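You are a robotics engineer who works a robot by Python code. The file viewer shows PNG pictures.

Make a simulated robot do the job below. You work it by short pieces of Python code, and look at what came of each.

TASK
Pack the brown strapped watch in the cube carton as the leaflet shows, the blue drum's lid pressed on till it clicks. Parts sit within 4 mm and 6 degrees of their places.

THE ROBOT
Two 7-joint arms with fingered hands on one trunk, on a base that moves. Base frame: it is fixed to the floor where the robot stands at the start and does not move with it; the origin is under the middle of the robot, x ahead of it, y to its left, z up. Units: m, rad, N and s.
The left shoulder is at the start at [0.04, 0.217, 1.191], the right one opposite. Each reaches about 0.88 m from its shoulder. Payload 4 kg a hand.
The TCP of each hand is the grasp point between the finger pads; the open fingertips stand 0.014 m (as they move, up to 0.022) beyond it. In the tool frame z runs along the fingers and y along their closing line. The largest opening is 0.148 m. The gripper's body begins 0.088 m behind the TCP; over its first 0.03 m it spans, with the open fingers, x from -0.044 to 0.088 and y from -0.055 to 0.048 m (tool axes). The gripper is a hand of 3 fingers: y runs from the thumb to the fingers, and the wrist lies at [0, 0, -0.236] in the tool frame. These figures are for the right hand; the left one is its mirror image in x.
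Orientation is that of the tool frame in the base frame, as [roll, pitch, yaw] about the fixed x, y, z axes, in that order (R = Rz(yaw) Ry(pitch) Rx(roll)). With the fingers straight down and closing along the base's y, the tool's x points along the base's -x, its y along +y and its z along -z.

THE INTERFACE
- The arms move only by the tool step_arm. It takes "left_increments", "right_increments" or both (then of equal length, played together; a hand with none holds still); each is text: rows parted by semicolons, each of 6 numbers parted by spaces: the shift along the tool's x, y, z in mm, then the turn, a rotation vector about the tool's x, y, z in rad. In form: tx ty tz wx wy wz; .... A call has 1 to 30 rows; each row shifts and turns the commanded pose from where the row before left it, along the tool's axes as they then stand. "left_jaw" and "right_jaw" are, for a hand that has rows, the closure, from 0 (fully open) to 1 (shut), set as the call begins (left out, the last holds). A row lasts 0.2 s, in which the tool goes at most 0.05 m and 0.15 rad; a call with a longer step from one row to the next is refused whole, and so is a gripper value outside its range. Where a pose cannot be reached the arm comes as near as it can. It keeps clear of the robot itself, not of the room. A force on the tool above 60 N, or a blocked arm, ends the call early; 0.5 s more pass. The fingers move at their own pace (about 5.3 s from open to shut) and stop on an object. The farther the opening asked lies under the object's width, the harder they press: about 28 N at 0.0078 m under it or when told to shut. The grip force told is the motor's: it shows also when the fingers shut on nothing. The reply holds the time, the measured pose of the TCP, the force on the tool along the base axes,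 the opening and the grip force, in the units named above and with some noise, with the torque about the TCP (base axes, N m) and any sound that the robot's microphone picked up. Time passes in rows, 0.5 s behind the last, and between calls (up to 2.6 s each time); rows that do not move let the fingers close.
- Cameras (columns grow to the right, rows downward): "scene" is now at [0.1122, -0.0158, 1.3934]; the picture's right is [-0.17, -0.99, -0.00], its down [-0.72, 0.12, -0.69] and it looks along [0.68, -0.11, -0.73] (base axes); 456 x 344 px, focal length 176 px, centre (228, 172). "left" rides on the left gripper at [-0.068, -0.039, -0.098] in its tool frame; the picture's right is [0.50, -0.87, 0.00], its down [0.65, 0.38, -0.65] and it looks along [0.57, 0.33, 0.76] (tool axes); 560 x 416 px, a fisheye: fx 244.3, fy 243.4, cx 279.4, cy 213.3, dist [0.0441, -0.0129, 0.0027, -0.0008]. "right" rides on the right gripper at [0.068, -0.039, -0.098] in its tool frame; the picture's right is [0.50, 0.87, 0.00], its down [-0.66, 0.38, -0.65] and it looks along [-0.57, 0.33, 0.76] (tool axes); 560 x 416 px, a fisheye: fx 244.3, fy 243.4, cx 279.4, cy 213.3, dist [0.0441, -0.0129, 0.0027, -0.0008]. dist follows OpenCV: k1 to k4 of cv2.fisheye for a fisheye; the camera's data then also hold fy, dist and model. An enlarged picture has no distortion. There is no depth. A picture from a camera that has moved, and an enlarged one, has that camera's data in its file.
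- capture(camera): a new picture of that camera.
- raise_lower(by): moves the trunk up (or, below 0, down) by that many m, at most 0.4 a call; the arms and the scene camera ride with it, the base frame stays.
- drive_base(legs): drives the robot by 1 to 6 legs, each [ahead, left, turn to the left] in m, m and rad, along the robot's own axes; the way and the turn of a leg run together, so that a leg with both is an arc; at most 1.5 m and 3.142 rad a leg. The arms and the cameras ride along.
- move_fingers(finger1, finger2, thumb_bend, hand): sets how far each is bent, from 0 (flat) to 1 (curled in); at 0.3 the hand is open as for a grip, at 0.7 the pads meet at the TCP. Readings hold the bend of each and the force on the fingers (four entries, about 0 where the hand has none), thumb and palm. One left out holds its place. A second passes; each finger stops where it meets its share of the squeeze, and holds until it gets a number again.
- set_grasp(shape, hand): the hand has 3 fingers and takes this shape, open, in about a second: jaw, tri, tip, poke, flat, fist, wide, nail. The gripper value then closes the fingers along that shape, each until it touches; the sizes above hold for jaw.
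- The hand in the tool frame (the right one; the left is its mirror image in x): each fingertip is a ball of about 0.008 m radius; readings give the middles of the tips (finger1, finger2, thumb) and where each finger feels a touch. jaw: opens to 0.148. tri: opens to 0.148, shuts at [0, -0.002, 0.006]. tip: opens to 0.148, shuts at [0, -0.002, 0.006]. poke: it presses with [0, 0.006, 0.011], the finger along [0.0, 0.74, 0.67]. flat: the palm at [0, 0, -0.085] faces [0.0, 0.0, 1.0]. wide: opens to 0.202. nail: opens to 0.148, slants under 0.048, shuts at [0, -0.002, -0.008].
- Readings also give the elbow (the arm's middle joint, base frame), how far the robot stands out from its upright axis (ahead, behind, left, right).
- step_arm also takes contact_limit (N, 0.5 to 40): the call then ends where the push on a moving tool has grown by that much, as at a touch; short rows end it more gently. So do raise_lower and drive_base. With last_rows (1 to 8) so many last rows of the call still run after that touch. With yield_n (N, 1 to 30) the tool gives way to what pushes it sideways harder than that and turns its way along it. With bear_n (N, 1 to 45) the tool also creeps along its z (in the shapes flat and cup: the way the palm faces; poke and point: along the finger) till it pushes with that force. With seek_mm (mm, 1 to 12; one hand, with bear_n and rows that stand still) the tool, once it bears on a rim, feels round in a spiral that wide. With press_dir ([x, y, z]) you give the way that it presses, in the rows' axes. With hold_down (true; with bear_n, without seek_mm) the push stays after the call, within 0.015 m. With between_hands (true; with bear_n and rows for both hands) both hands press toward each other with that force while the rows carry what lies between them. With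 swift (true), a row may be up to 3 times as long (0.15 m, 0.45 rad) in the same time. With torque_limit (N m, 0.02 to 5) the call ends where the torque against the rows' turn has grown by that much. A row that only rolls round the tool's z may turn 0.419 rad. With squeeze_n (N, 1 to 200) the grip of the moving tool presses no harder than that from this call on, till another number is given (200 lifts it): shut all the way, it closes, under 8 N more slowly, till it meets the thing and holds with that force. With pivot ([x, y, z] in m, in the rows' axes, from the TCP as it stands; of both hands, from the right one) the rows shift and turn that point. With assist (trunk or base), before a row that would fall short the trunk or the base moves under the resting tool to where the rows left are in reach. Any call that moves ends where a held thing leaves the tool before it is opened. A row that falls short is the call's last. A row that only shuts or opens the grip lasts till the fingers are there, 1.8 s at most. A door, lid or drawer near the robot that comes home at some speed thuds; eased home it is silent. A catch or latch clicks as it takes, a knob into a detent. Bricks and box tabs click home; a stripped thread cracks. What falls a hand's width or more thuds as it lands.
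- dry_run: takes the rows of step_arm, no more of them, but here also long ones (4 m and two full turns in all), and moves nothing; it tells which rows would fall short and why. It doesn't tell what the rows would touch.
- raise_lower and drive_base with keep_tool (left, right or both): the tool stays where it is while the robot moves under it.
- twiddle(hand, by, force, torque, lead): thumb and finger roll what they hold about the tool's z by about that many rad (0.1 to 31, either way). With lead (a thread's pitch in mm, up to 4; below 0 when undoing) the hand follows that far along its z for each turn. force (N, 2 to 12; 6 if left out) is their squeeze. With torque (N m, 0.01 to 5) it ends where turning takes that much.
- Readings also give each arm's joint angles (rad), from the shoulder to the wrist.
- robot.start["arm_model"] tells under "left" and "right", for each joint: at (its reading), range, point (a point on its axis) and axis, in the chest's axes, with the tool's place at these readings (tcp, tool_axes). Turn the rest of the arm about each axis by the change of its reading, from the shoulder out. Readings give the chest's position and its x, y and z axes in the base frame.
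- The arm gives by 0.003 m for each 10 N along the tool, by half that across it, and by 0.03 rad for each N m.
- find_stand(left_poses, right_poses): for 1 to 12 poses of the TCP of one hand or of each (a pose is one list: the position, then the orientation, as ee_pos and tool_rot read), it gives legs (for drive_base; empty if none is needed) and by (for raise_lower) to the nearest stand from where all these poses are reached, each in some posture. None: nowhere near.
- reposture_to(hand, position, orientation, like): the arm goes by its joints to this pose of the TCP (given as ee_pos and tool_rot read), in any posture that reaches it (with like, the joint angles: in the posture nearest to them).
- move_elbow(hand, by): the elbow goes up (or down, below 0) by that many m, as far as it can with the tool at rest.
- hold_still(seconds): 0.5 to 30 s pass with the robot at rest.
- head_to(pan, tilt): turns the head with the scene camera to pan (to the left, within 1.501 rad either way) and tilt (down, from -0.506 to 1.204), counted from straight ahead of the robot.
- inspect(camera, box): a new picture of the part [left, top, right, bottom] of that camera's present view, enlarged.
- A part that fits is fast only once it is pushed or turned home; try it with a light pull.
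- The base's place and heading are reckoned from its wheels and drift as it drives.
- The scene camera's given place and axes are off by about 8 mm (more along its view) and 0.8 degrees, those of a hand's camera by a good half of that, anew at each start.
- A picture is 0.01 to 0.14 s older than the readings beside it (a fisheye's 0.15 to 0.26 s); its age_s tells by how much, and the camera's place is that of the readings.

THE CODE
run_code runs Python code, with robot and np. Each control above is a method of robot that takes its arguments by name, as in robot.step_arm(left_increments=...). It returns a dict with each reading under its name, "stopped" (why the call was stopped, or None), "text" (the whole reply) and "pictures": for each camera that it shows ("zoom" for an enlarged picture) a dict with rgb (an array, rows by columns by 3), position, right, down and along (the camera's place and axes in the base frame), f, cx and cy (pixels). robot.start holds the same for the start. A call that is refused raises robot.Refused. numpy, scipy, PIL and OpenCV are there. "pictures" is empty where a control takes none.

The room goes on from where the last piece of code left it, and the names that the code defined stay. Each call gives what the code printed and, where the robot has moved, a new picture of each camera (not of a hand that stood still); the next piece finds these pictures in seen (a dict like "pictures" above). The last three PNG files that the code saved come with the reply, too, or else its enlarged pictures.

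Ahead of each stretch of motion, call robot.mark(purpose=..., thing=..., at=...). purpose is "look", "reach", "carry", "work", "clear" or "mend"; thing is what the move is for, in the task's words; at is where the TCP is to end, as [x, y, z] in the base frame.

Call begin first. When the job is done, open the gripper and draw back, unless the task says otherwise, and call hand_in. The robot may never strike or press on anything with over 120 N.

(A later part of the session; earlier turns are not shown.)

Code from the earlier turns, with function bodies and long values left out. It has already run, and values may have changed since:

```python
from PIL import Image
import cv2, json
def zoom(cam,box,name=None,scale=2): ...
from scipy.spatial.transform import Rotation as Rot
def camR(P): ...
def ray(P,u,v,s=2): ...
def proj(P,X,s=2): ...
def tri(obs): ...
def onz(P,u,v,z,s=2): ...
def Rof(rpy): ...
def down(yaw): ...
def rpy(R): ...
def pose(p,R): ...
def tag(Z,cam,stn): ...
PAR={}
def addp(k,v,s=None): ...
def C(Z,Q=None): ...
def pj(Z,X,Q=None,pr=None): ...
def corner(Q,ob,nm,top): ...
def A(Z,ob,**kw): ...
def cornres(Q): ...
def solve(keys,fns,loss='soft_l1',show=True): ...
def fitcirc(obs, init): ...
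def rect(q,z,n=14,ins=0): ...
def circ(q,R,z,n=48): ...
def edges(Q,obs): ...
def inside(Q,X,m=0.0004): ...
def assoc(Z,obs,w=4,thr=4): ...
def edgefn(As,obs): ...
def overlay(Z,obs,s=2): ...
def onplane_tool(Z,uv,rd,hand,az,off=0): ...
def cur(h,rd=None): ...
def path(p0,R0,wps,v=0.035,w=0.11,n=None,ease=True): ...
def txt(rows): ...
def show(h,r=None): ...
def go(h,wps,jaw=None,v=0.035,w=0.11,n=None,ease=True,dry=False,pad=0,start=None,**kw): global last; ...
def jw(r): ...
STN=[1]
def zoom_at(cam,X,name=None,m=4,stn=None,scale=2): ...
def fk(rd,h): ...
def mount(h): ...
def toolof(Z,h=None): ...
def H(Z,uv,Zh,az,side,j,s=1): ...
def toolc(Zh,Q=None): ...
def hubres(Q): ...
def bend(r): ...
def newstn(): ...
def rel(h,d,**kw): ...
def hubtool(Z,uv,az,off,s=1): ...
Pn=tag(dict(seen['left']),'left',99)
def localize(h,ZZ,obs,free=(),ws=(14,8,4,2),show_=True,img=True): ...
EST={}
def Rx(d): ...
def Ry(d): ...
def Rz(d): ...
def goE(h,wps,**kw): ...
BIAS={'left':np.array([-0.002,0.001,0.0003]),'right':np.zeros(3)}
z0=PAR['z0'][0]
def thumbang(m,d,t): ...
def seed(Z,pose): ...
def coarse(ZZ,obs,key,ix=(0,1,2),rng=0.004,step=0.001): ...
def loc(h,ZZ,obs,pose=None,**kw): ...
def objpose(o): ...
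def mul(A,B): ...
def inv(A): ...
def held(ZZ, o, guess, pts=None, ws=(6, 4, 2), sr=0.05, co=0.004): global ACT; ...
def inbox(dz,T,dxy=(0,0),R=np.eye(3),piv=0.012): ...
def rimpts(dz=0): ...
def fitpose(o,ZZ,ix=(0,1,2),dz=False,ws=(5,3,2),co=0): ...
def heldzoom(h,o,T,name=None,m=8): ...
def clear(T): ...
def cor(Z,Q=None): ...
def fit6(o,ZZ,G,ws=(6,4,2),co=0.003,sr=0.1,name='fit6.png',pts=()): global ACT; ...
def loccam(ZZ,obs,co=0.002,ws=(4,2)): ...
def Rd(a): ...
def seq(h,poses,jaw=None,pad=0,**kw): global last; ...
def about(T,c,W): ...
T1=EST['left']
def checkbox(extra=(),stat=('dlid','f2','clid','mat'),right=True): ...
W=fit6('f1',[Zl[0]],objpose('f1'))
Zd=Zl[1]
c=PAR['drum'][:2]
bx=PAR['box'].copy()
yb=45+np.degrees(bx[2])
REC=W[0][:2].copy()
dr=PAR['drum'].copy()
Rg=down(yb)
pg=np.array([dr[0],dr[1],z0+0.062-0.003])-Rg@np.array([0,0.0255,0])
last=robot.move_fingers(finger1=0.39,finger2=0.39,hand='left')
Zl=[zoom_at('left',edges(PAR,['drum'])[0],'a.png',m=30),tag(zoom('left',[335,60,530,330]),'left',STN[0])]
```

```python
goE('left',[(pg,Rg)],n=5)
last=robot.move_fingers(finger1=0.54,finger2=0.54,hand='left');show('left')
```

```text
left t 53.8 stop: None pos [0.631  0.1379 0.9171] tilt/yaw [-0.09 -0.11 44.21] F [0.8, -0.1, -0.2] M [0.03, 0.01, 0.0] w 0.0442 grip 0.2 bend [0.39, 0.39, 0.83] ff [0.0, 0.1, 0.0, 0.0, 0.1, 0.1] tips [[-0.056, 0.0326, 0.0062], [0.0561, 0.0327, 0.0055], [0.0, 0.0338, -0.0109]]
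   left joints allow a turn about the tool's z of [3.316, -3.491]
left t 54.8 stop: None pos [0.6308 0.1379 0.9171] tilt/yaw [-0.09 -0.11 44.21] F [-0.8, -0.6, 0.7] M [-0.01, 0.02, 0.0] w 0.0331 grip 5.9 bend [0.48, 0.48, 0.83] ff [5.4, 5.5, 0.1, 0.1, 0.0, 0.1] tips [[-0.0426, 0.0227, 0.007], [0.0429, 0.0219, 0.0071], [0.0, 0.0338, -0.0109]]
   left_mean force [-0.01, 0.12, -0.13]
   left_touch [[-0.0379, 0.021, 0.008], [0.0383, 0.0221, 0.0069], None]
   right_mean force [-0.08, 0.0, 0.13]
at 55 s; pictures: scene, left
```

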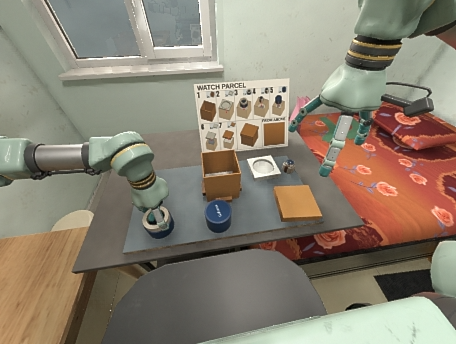

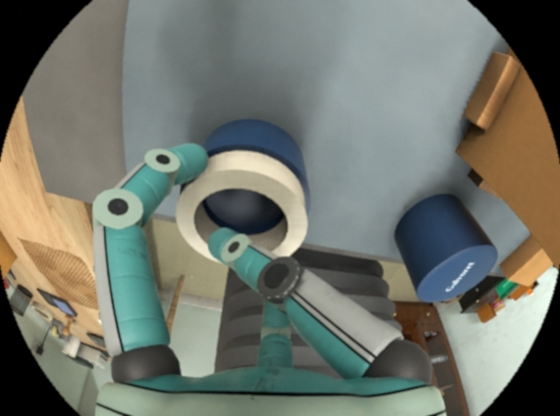

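```python
robot.mark(purpose='carry',thing='blue drum',at=[float(REC[0]+0.015),float(REC[1]-0.015),float(z0+0.072)])
goE('left',[(pg+[0,0,0.03],Rg)],n=5,pad=2)
TO=(np.array([0,0,0.059])-Rg@np.array([0,0.022,0]),Rg)
newstn();Z=heldzoom('left','drum',TO,m=20);Zl=[tag(zoom('left',[335,60,530,330]),'left',STN[0]),tag(zoom('left',[60,20,250,250]),'left',STN[0])]
loc('left',Zl,['box','mat','dlid'])
Zs=zoom_at('scene',edges(PAR,['drum'])[0]+[0,0,0.03],m=10);ZS_=[zoom_at('scene',edges(PAR,[o])[0]) for o in ('box','dlid','mat')];loccam(ZS_,['box','dlid','mat'],co=0)
W=fit6('drum',[Z,Zs],mul(EST['left'],inv(TO)));TO=mul(inv(W),EST['left']);print(inv(TO)[0]+inv(TO)[1]@[0,0,0.052],Rot.from_matrix(W[1]).as_rotvec(degrees=True))
```

```text
left t 56.3 stop: None pos [0.6318 0.1379 0.9469] tilt/yaw [-0.09 -0.11 44.21] F [-0.1, 1.1, -0.6] M [-0.03, -0.03, 0.03] w 0.0331 grip 5.4 bend [0.48, 0.48, 0.83] ff [5.3, 5.4, 0.0, 0.0, 0.0, 0.0] tips [[-0.0426, 0.0227, 0.007], [0.0429, 0.0219, 0.0071], [0.0, 0.0338, -0.0109]]
   left_mean force [0.33, -0.05, -0.5]
   left_touch [[-0.0381, 0.021, 0.0069], [0.0383, 0.0219, 0.0067], None]
   right_mean force [0.24, -0.08, -0.07]
   left joints allow a turn about the tool's z of [3.142, -3.491]
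n [ 3.8468  0.3505 -2.2535  0.1131  2.7891 -0.2809] pts 135 of 141 rms 0.69
TCP vis [0.6334 0.1375 0.9458] [-0.17  0.09 44.22] read-vis [-1.6439  0.4283  1.0636]
vis-expected [ 1.0016 -0.5303 -0.1418]
n_scene_18 [ 0.0057 -0.2085 -0.3309  0.0451 -0.7528  0.9441] 481 0.72
drum pts [108, 127] rms 0.75 in box frame mm [-125.9009  212.6095   29.4949] [-0.71 -0.75  1.31]
[0.0002 0.022  0.0073] [-0.7054 -0.7513  0.2622]
at 56 s; pictures: scene, left, loc.png, fit6.png
```

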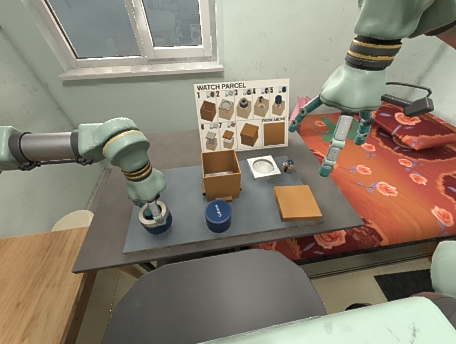

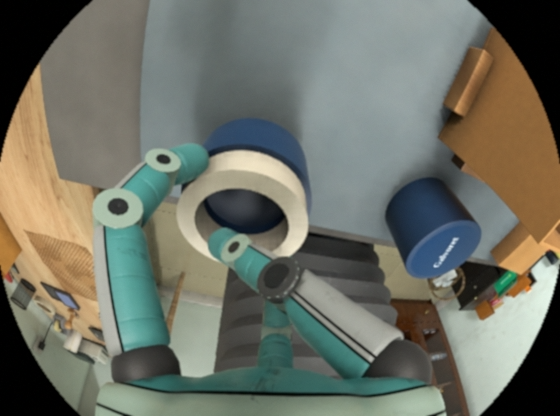

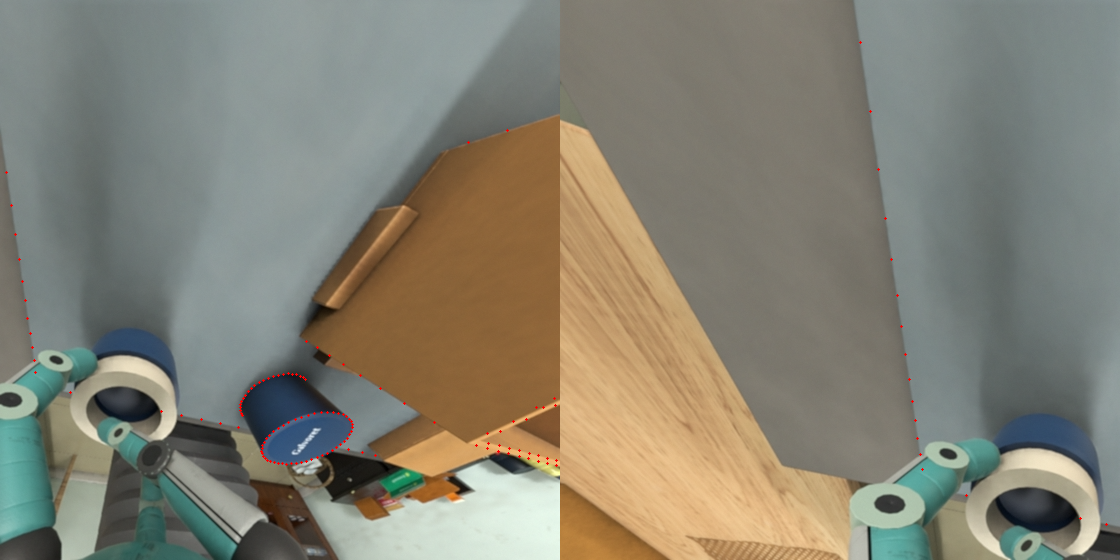

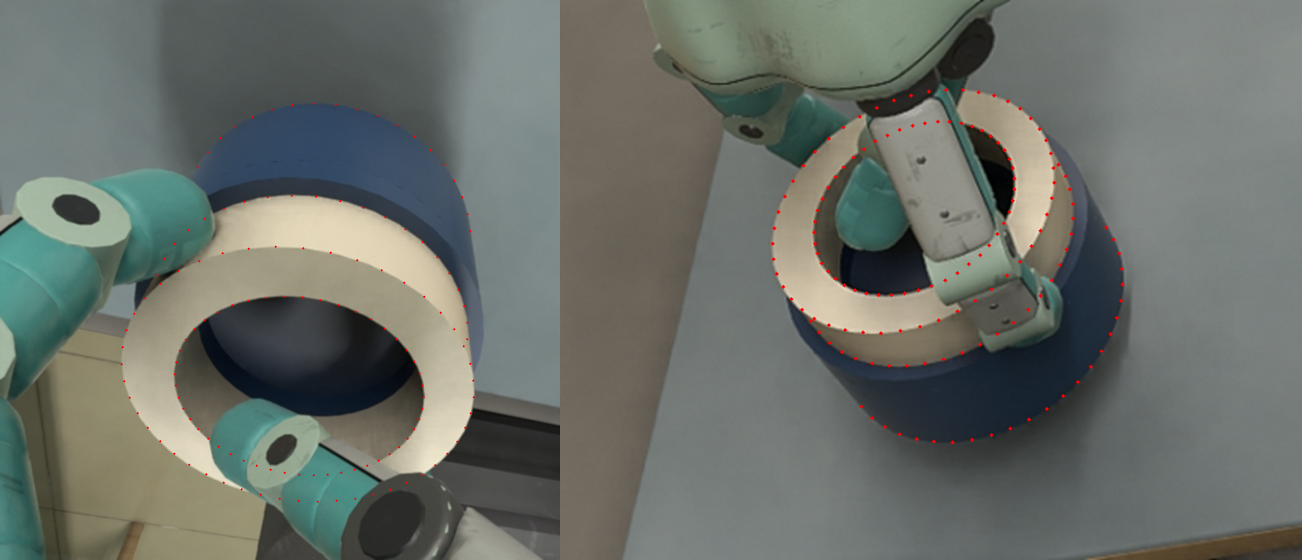

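```python
W=(W[0],W[1]@Rz(-np.degrees(bx[2])*-1));TO=mul(inv(W),EST['left'])
a=hubtool(Pn,(118,207),150,0.01);b=hubtool(Pn,(162,159),150,0.009);print(a,b,hubtool(Pn,(101,209),150,0.01))
dxy=REC-bx[:2]
def knuck(T,items):
    T=mul(inv(objpose('box')),T)
    for nm,(r_,z_),az,rad in items:
        q=T[0]+T[1]@np.array([r_*np.cos(np.radians(az)),r_*np.sin(np.radians(az)),z_]);print(nm,q,(np.abs(q[:2]).max()+rad).round(4))
items=[('f1 mid',a,150,.0095),('f2 mid',a,30,.0095),('f1 dist',b,150,.0085),('f2 dist',b,30,.0085)]
for e in (0,3): print(e);knuck(inbox(0.013,TO,dxy,Rd(e),0),items)
p,R=EST['left']
wp=[(p+[0.01,0,0.09],R),inbox(0.17,TO,(-0.075,0.15)),inbox(0.168,TO,dxy+[-0.008,0.015]),inbox(0.14,TO,dxy),inbox(0.105,TO,dxy)]
goE('left',wp,v=0.024,pad=2)
newstn();Z=heldzoom('left','drum',TO,m=20);Zl=[zoom_at('left',np.vstack([rimpts(),rimpts(-0.135)])),zoom_at('left',edges(PAR,['f2'])[0])]
PAR['drum'][:2]=REC;PAR['dz_drum'][0]=0.105
loc('left',Zl,['box','mat','f2'])
Zs=zoom_at('scene',np.vstack([rimpts(),rimpts(0.04)]),m=5);ZS_=[Zs]+[zoom_at('scene',edges(PAR,[o])[0]) for o in ('box','dlid','mat')];loccam(ZS_,['box','dlid','mat'],co=0)
W=fit6('drum',[Z,Zs],mul(EST['left'],inv(TO)))
```

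```text
[ 0.0634 -0.0477] [ 0.0612 -0.0124] [ 0.0678 -0.0514]
0
f1 mid [0.0317 0.0466 0.12  ] 0.0561
f2 mid [-0.0459 -0.031   0.1202] 0.0554
f1 dist [0.0307 0.0447 0.0847] 0.0532
f2 dist [-0.0442 -0.0302  0.0849] 0.0527
3
f1 mid [0.0357 0.0426 0.1203] 0.0521
f2 mid [-0.042  -0.035   0.1206] 0.0515
f1 dist [0.0333 0.0421 0.085 ] 0.0506
f2 dist [-0.0416 -0.0328  0.0852] 0.0501
left t 61.5 stop: None pos [ 0.752  -0.078   1.0207] tilt/yaw [ 1.01  0.06 43.64] F [-0.1, 0.0, -1.0] M [-0.03, -0.01, 0.01] w 0.0331 grip 5.2 bend [0.48, 0.48, 0.83] ff [5.2, 5.2, 0.0, 0.1, 0.0, 0.0] tips [[-0.0426, 0.0227, 0.007], [0.0429, 0.0219, 0.0071], [0.0, 0.0338, -0.0109]]
   left_mean force [0.11, -0.1, -0.64]
   left_touch [[-0.0381, 0.0212, 0.0075], [0.0377, 0.0221, 0.0072], None]
   right_mean force [-0.24, 0.1, -0.08]
   left joints allow a turn about the tool's z of [2.793, -3.665]
n [ 2.8936 -0.6848 -0.534   1.445   2.041   3.4041] pts 228 of 276 rms 0.96
TCP vis [ 0.7527 -0.08    1.0202] [ 0.88  0.04 43.81] read-vis [-0.6742  1.962   0.4749]
vis-expected [-2.4201 -3.1107 -0.7279]
n_scene_19 [ 0.0586 -0.2231 -0.0496  0.1214 -0.5353  0.8855] 518 0.7
drum pts [104, 105] rms 1.32 in box frame mm [ -3.1253  -1.809  104.5041] [-0.05 -0.13 -0.15]
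at 61 s; pictures: scene, left, loc.png, fit6.png
```

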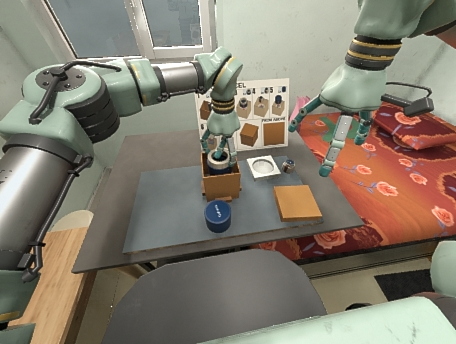

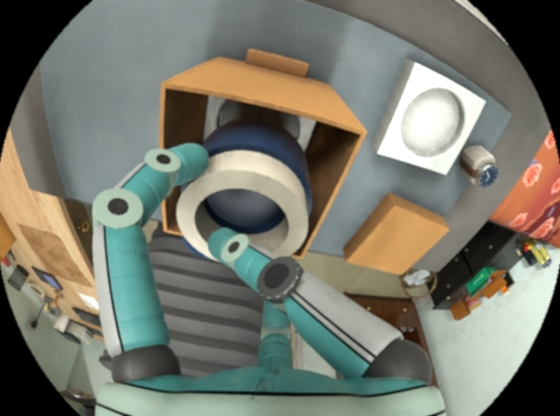

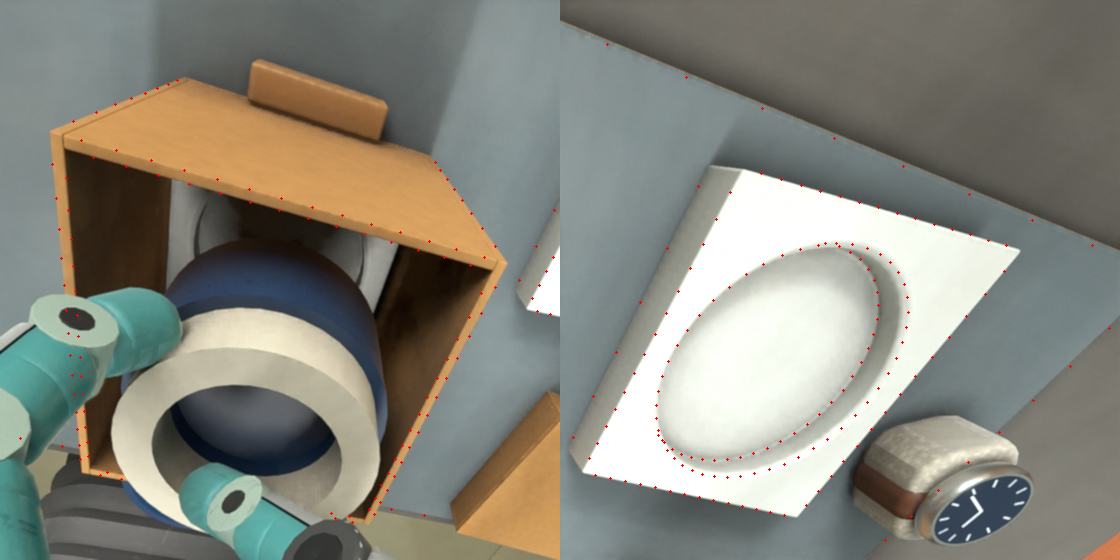

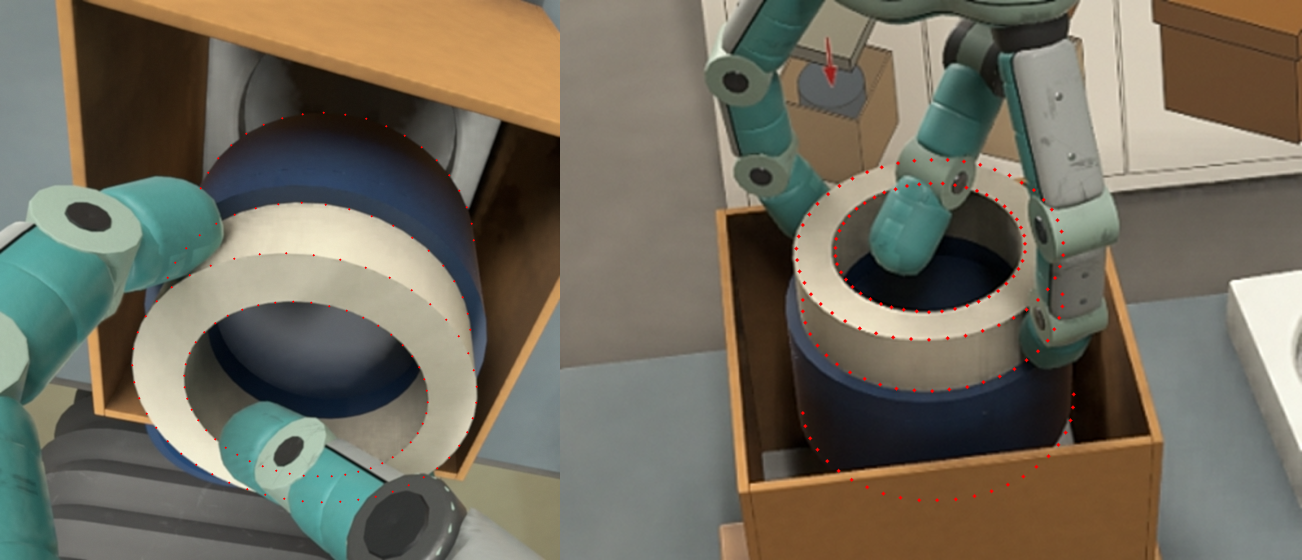

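```python
TO=mul(inv(W),EST['left'])
goE('left',[(inbox(0.09,TO,dxy,Rd(1),0)),(inbox(0.032,TO,dxy,Rd(2.5),0))],n=10,pad=2)
def look_in(h,o,T,dz,stat=('box','mat','f2'),sstat=('box','dlid','mat'),scene=True):
    newstn();Z=heldzoom(h,o,T,m=20);Zl=[zoom_at(h,np.vstack([rimpts(),rimpts(-0.135)]))]+[zoom_at(h,edges(PAR,[s])[0]) for s in stat if s not in('box','mat')]
    PAR['dz_'+o][0]=dz;PAR[o][:2]=REC
    loc(h,Zl,list(stat))
    Zs=zoom_at('scene',np.vstack([rimpts(),rimpts(max(0.03,dz-0.06))]),m=5);ZS_=[Zs]+[zoom_at('scene',edges(PAR,[s])[0]) for s in sstat];loccam(ZS_,list(sstat),co=0)
    W=fit6(o,[Z,Zs] if scene else [Z],mul(EST[h],inv(T)),co=0.002);return W,Z,Zs
W,Z,Zs=look_in('left','drum',TO,0.032,scene=False);Image.fromarray(overlay(Zs,['box'])).save('c.png')
print(mul(inv(objpose('box')),mul(EST['left'],inv(TO)))[0])
```

```text
left t 63.9 stop: None pos [ 0.7545 -0.0766  0.9474] tilt/yaw [ 3.7   0.06 43.58] F [0.1, -0.5, 0.0] M [-0.01, 0.02, -0.01] w 0.0331 grip 5.4 bend [0.48, 0.48, 0.83] ff [5.3, 5.3, 0.0, 0.1, 0.1, 0.0] tips [[-0.0426, 0.0227, 0.007], [0.0429, 0.0219, 0.0071], [0.0, 0.0338, -0.0109]]
   left_mean force [0.17, 0.12, -0.61]
   left_touch [[-0.0382, 0.0211, 0.0065], [0.0377, 0.0214, 0.0068], None]
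   right_mean force [0.36, -0.22, 0.33]
   left joints allow a turn about the tool's z of [2.793, -3.491]
n [ 2.8906 -0.6008  1.0409  0.9336  0.16    1.8439] pts 252 of 344 rms 1.0
TCP vis [ 0.7574 -0.077   0.9476] [ 3.7   0.06 43.77] read-vis [-2.9468  0.4184 -0.151 ]
vis-expected [0.7462 1.6934 0.8962]
n_scene_20 [ 0.0688  0.1242 -0.1707 -0.2897 -0.528   0.3289] 547 0.74
drum pts [51] rms 0.5 in box frame mm [-0.2429  3.1424 33.0199] [ 1.86  1.74 -0.17]
[-0.0004  0.0032  0.033 ]
at 64 s; pictures: scene, left, loc.png, fit6.png, c.png
```

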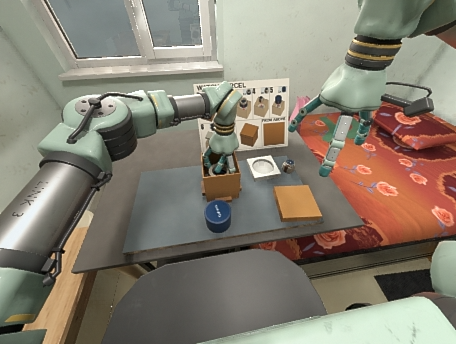

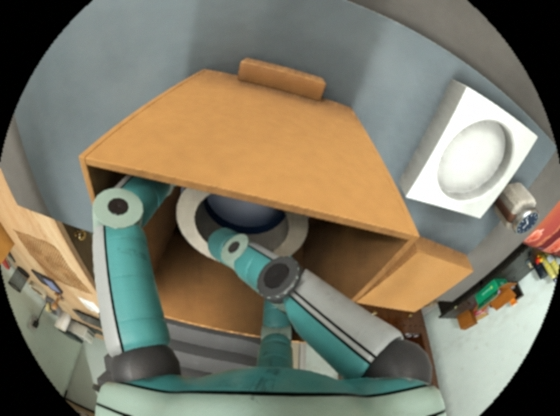

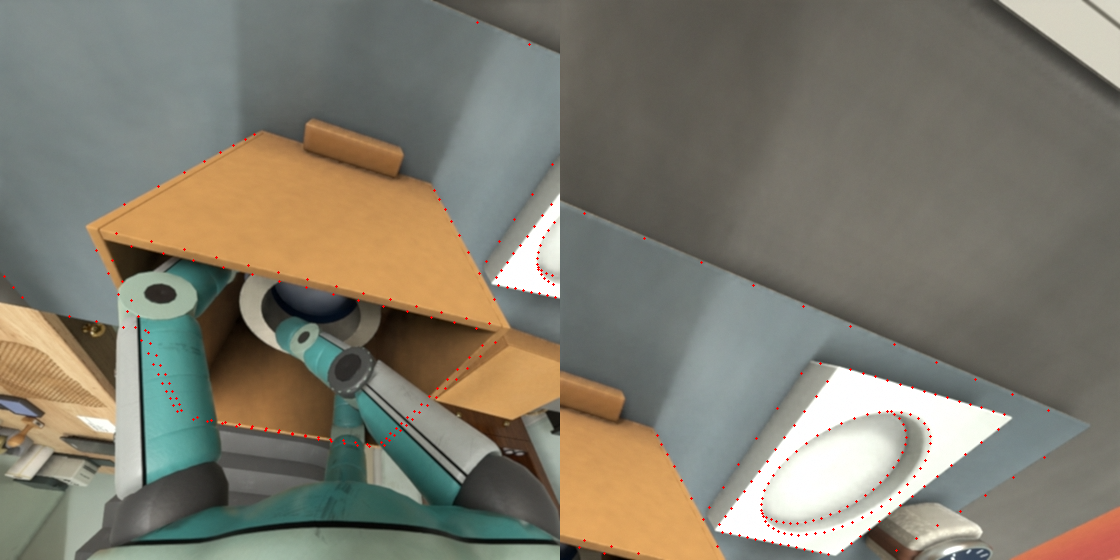

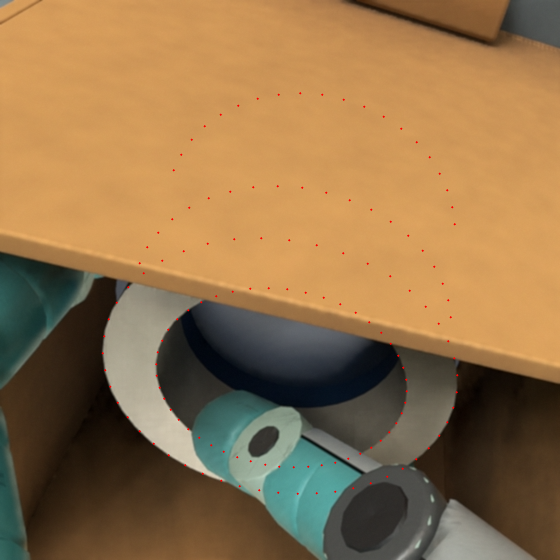

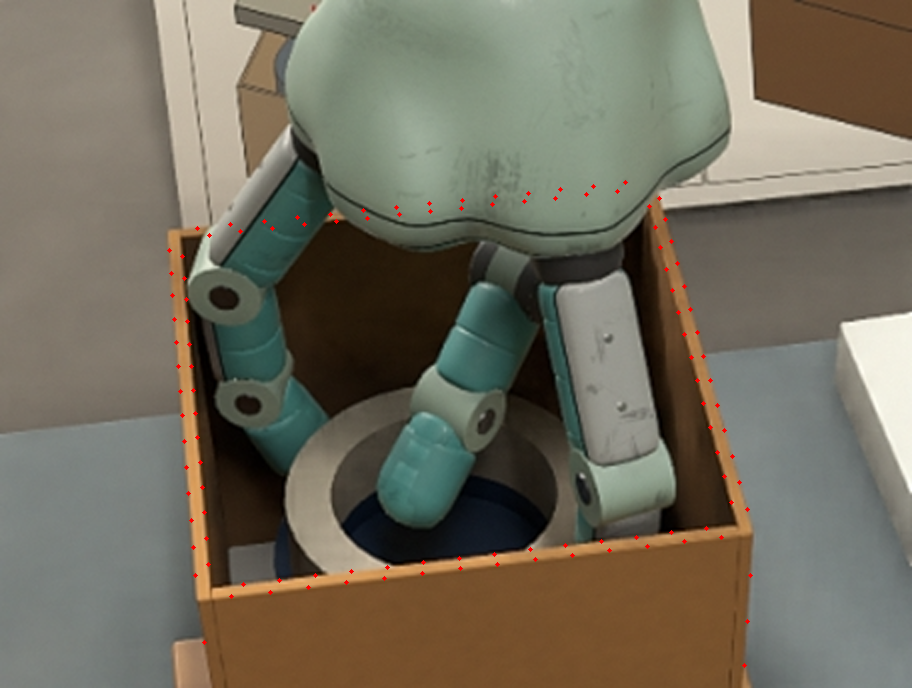

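```python
W2=fit6('drum',[Zs],mul(EST['left'],inv(TO)),co=0,ws=(4,2),sr=0.001,name='b.png')
W=fit6('drum',[Z,Zs],mul(EST['left'],inv(TO)),co=0,ws=(4,2),sr=0.005)
```

```text
drum pts [70] rms 0.89 in box frame mm [-0.3129  3.3738 32.4554] [ 1.91  1.88 -0.17]
drum pts [51, 71] rms 0.91 in box frame mm [-0.6558  3.1179 32.8253] [ 1.79  1.96 -0.17]
at 64 s; pictures: b.png, fit6.png
```

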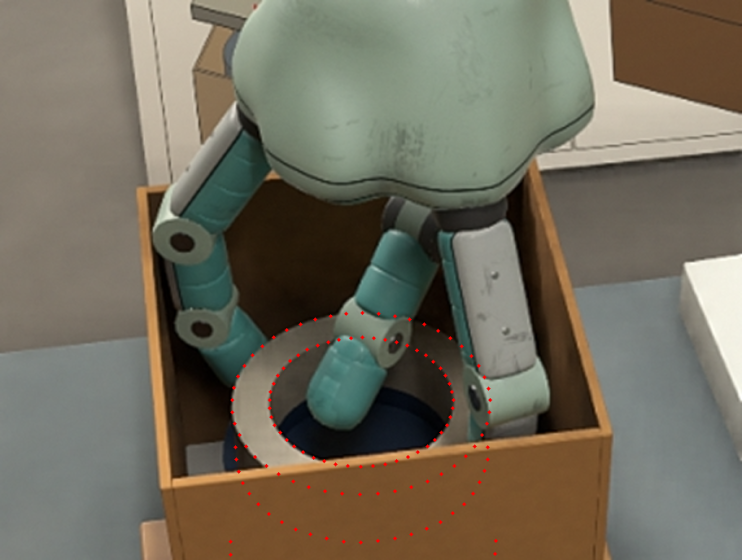

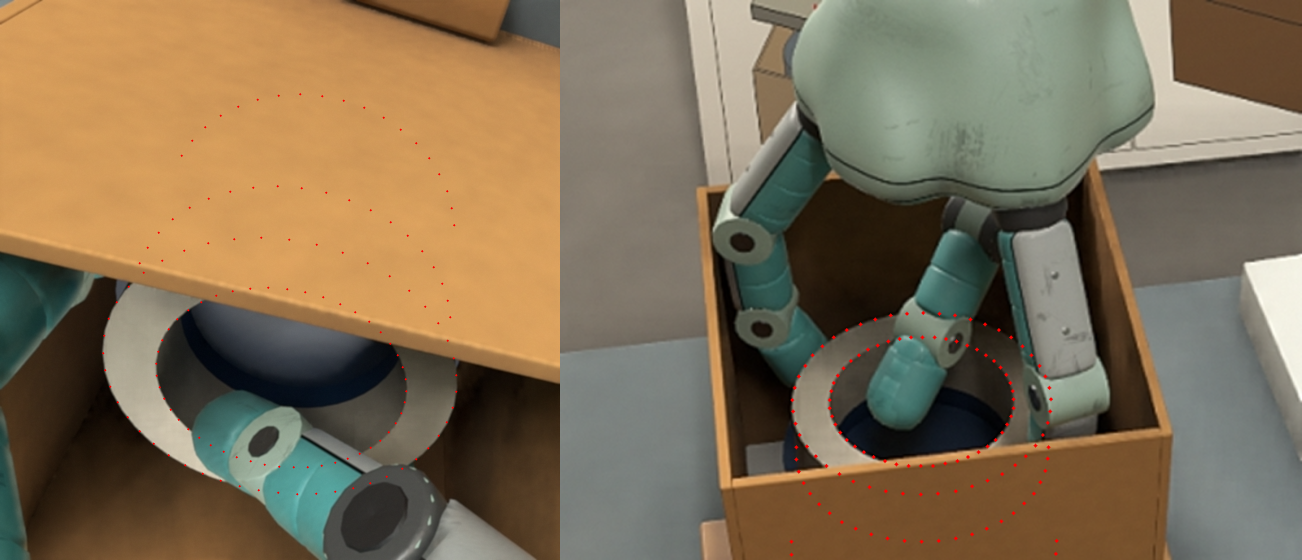

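```python
TO=mul(inv(W),EST['left']);d2=np.array([-0.0007,0.0007])
seq('left',[inbox(z,TO,d2,Rd(e),0) for z,e in zip((0.031,0.029,0.0265,0.024,0.021,0.018,0.0155,0.0135),np.linspace(2.5,2.0,8))],contact_limit=4)
print(mul(inv(objpose('box')),mul(EST['left'],inv(TO)))[0])
W,Z,Zs=look_in('left','drum',TO,0.013)
```

```text
left t 66.1 stop: None pos [ 0.7556 -0.0783  0.9284] tilt/yaw [ 3.3  -0.29 44.15] F [-0.5, -0.8, 1.9] M [-0.02, 0.03, 0.0] w 0.0335 grip 5.8 bend [0.48, 0.48, 0.83] ff [5.5, 5.6, 0.1, 0.0, 0.0, 0.0] tips [[-0.0426, 0.0227, 0.007], [0.0429, 0.0219, 0.0071], [0.0, 0.0338, -0.0109]]
   left_touch [[-0.0378, 0.0211, 0.007], [0.0381, 0.022, 0.0074], None]
   left joints allow a turn about the tool's z of [2.793, -3.491]
[-0.0007  0.0007  0.0135]
n [ 3.3125 -0.4202 -0.048  -1.1876  1.5545  4.2455] pts 373 of 471 rms 1.17
TCP vis [ 0.7568 -0.0791  0.9285] [ 3.36 -0.14 44.33] read-vis [-1.152   0.8089 -0.0539]
vis-expected [-0.1135 -0.1139 -0.0512]
n_scene_21 [ 0.1462 -0.0162 -0.2697 -0.3203 -0.4409  1.004 ] 523 0.7
drum pts [9, 36] rms 1.03 in box frame mm [ 0.5859  1.4292 13.2641] [2.02 0.64 0.4 ]
at 66 s; pictures: scene, left, loc.png, fit6.png
```

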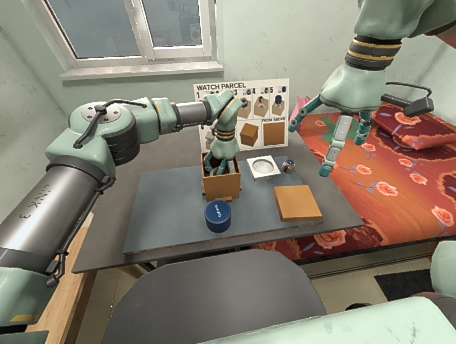

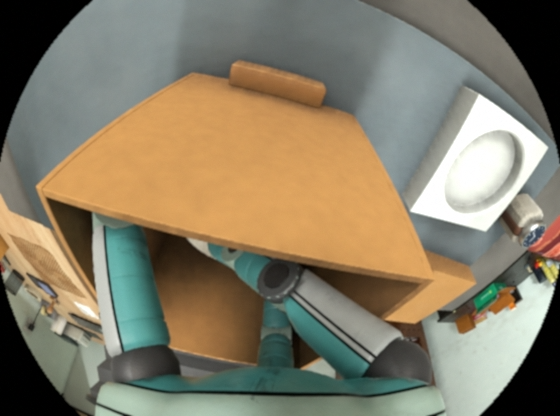

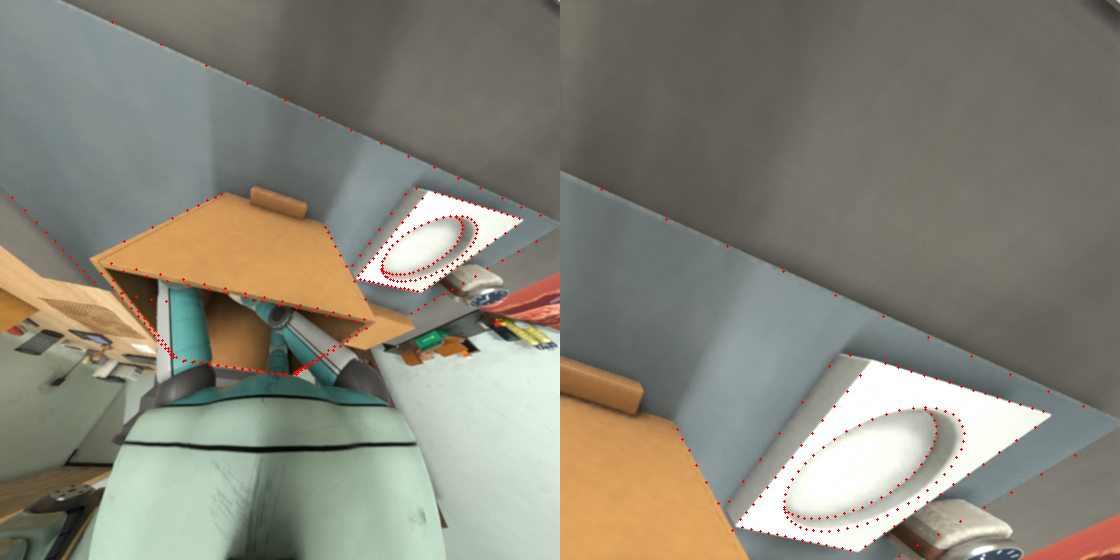

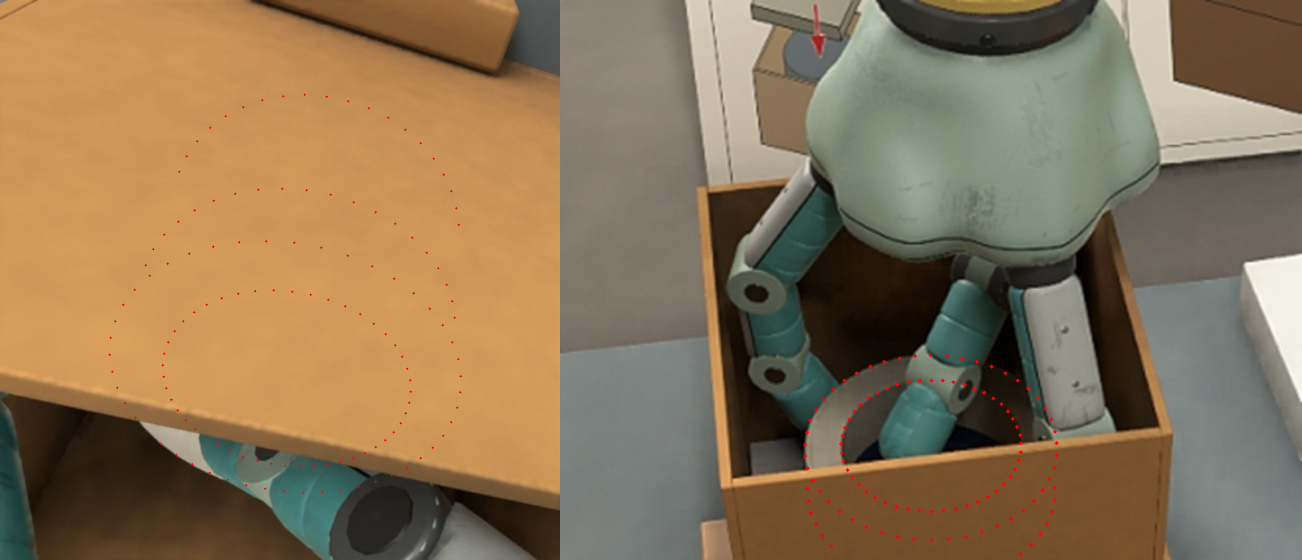

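```python
wc=np.array([0.7805,-0.349]);Xw=np.vstack([circ(wc,0.03,z0)[0],circ(wc,0.03,z0+0.052)[0]])
Zr=zoom_at('right',Xw,'a.png',m=2);ZR_=[Zr]+[zoom_at('right',edges(PAR,[o])[0]) for o in('f2','clid','dlid')];loccam(ZR_,['f2','clid','dlid','mat'],co=0.003)
Zw=zoom_at('scene',Xw,'b.png',m=2)
a=zoom('scene',[248,86,276,118],'c.png')
EST['right']=toolc(Zr);BIAS['right']=cur('right')[0]-EST['right'][0];print(EST['right'],BIAS['right'])
```

```text
n_right_21 [ 1.6934 -0.1416 -1.5251  1.4976  0.1429  0.1557] 315 0.94
(array([ 0.5822, -0.272 ,  1.1617]), array([[-1.    ,  0.006 , -0.0019],
       [ 0.006 ,  1.    ,  0.0049],
       [ 0.002 ,  0.0049, -1.    ]])) [-0.002   0.0003  0.0008]
at 66 s; pictures: a.png, b.png, c.png
```

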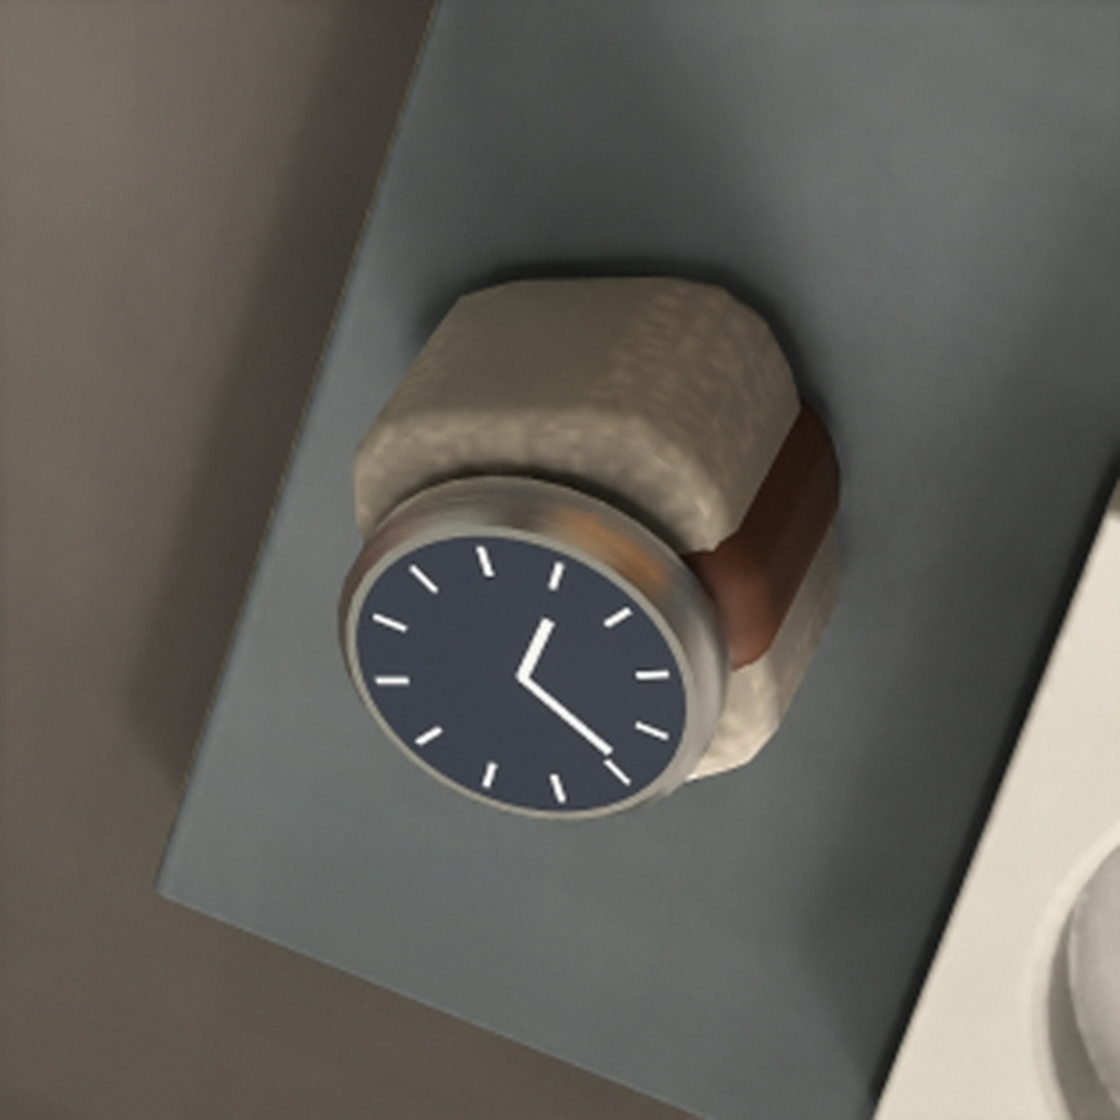

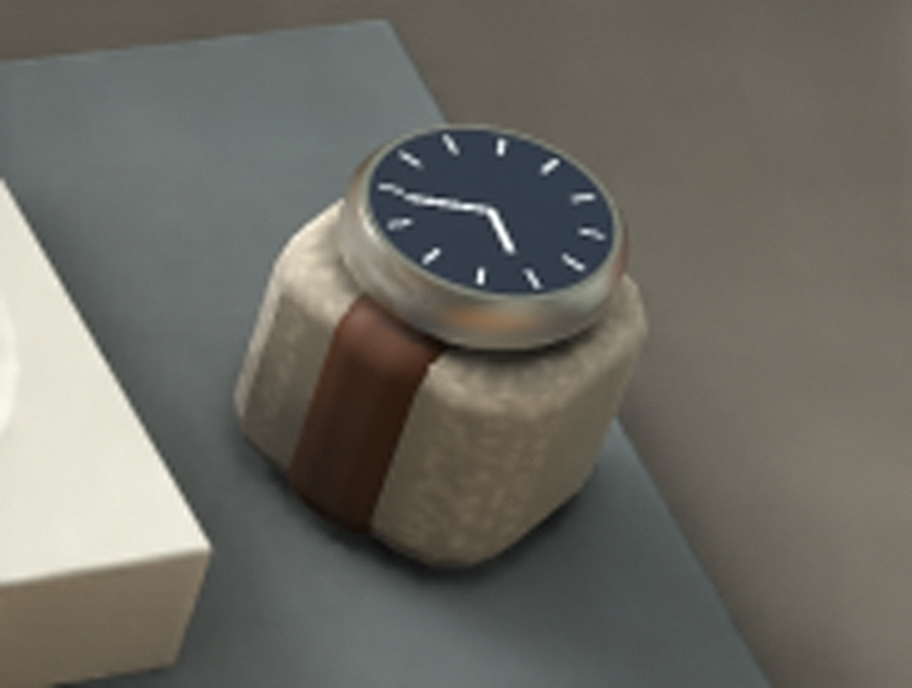

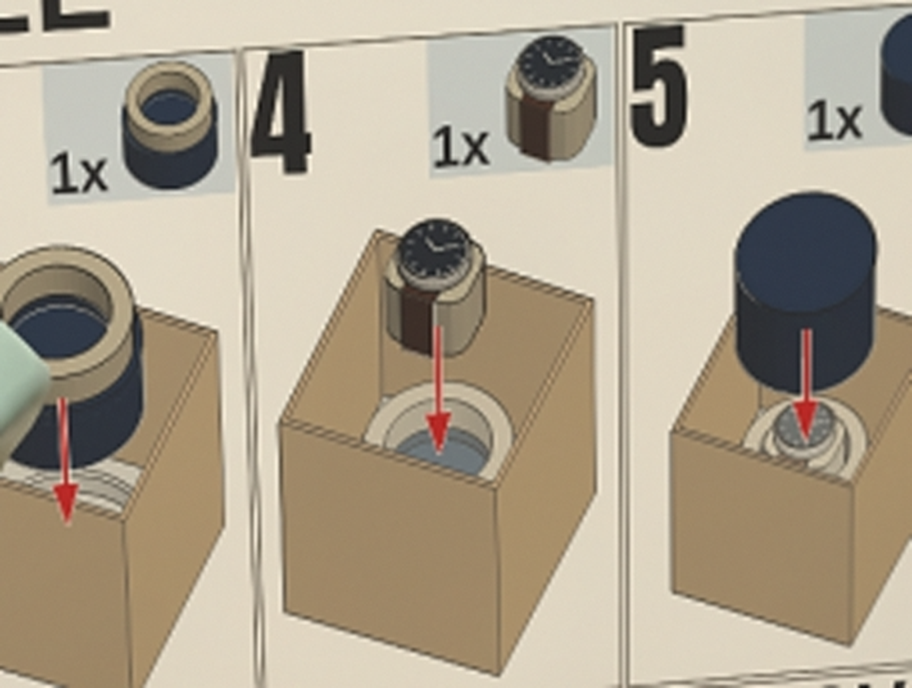

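```python
tr=[(652,675),(652,731),(617,772),(558,789),(490,776),(428,737),(392,681),(390,622),(424,579),(486,561),(557,576),(617,617)]
ts=[(432,256),(399,223),(390,188),(409,159),(450,144),(501,147),(549,166),(583,198),(592,234),(574,262),(533,278),(481,276)]
Xs=np.array([tri([(C(Zr),*a),(C(Zw),*b)])[0] for a,b in zip(tr,ts)]);print(Xs.mean(0)-[0,0,z0],Xs[:,2].std())
zt=Xs[:,2].mean()
def dialyaw(Z,t,z):
    X=np.array([onz(C(Z),*a,z) for a in t]);c=X.mean(0);v=(X[:,0]-c[0])+1j*(X[:,1]-c[1]);m=(v*np.exp(1j*np.radians(30)*np.arange(12))).mean();return c,np.degrees(np.angle(m)),abs(m)
print(dialyaw(Zr,tr,zt),dialyaw(Zw,ts,zt))
wc,wy,_=dialyaw(Zr,tr,zt)
def draw(Z,sets,name):
    im=cv2.resize(Z['rgb'],None,fx=2,fy=2,interpolation=cv2.INTER_CUBIC)
    for X,col in sets:
        for u,v in pj(Z,X)*2: cv2.circle(im,(int(u),int(v)),2,col,-1)
    Image.fromarray(im).save(name)
q=[wc[0],wc[1],np.radians(wy),0.040,0.046]
S=[(circ(wc,0.0175,zt)[0],(255,0,0)),(circ(wc,0.019,zt-0.005)[0],(0,255,0)),(rect(q,zt-0.012)[0],(255,255,0)),(rect(q,z0+0.003)[0],(0,255,255)),(circ(wc,0.025,z0+0.003)[0],(255,0,255))]
draw(Zr,S,'a.png');draw(Zw,S,'b.png');Zlw=zoom_at('left',Xw,m=2);draw(Zlw,S,'c.png')
```

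```text
[ 0.7809 -0.3497  0.0488] 0.0002024233303377832
(array([ 0.7806, -0.3497,  0.9058]), np.float64(120.44101336181099), np.float64(0.013164411389393072)) (array([ 0.7813, -0.3497,  0.9058]), np.float64(120.6653619398017), np.float64(0.013137404918307763))
at 66 s; pictures: a.png, b.png, c.png
```

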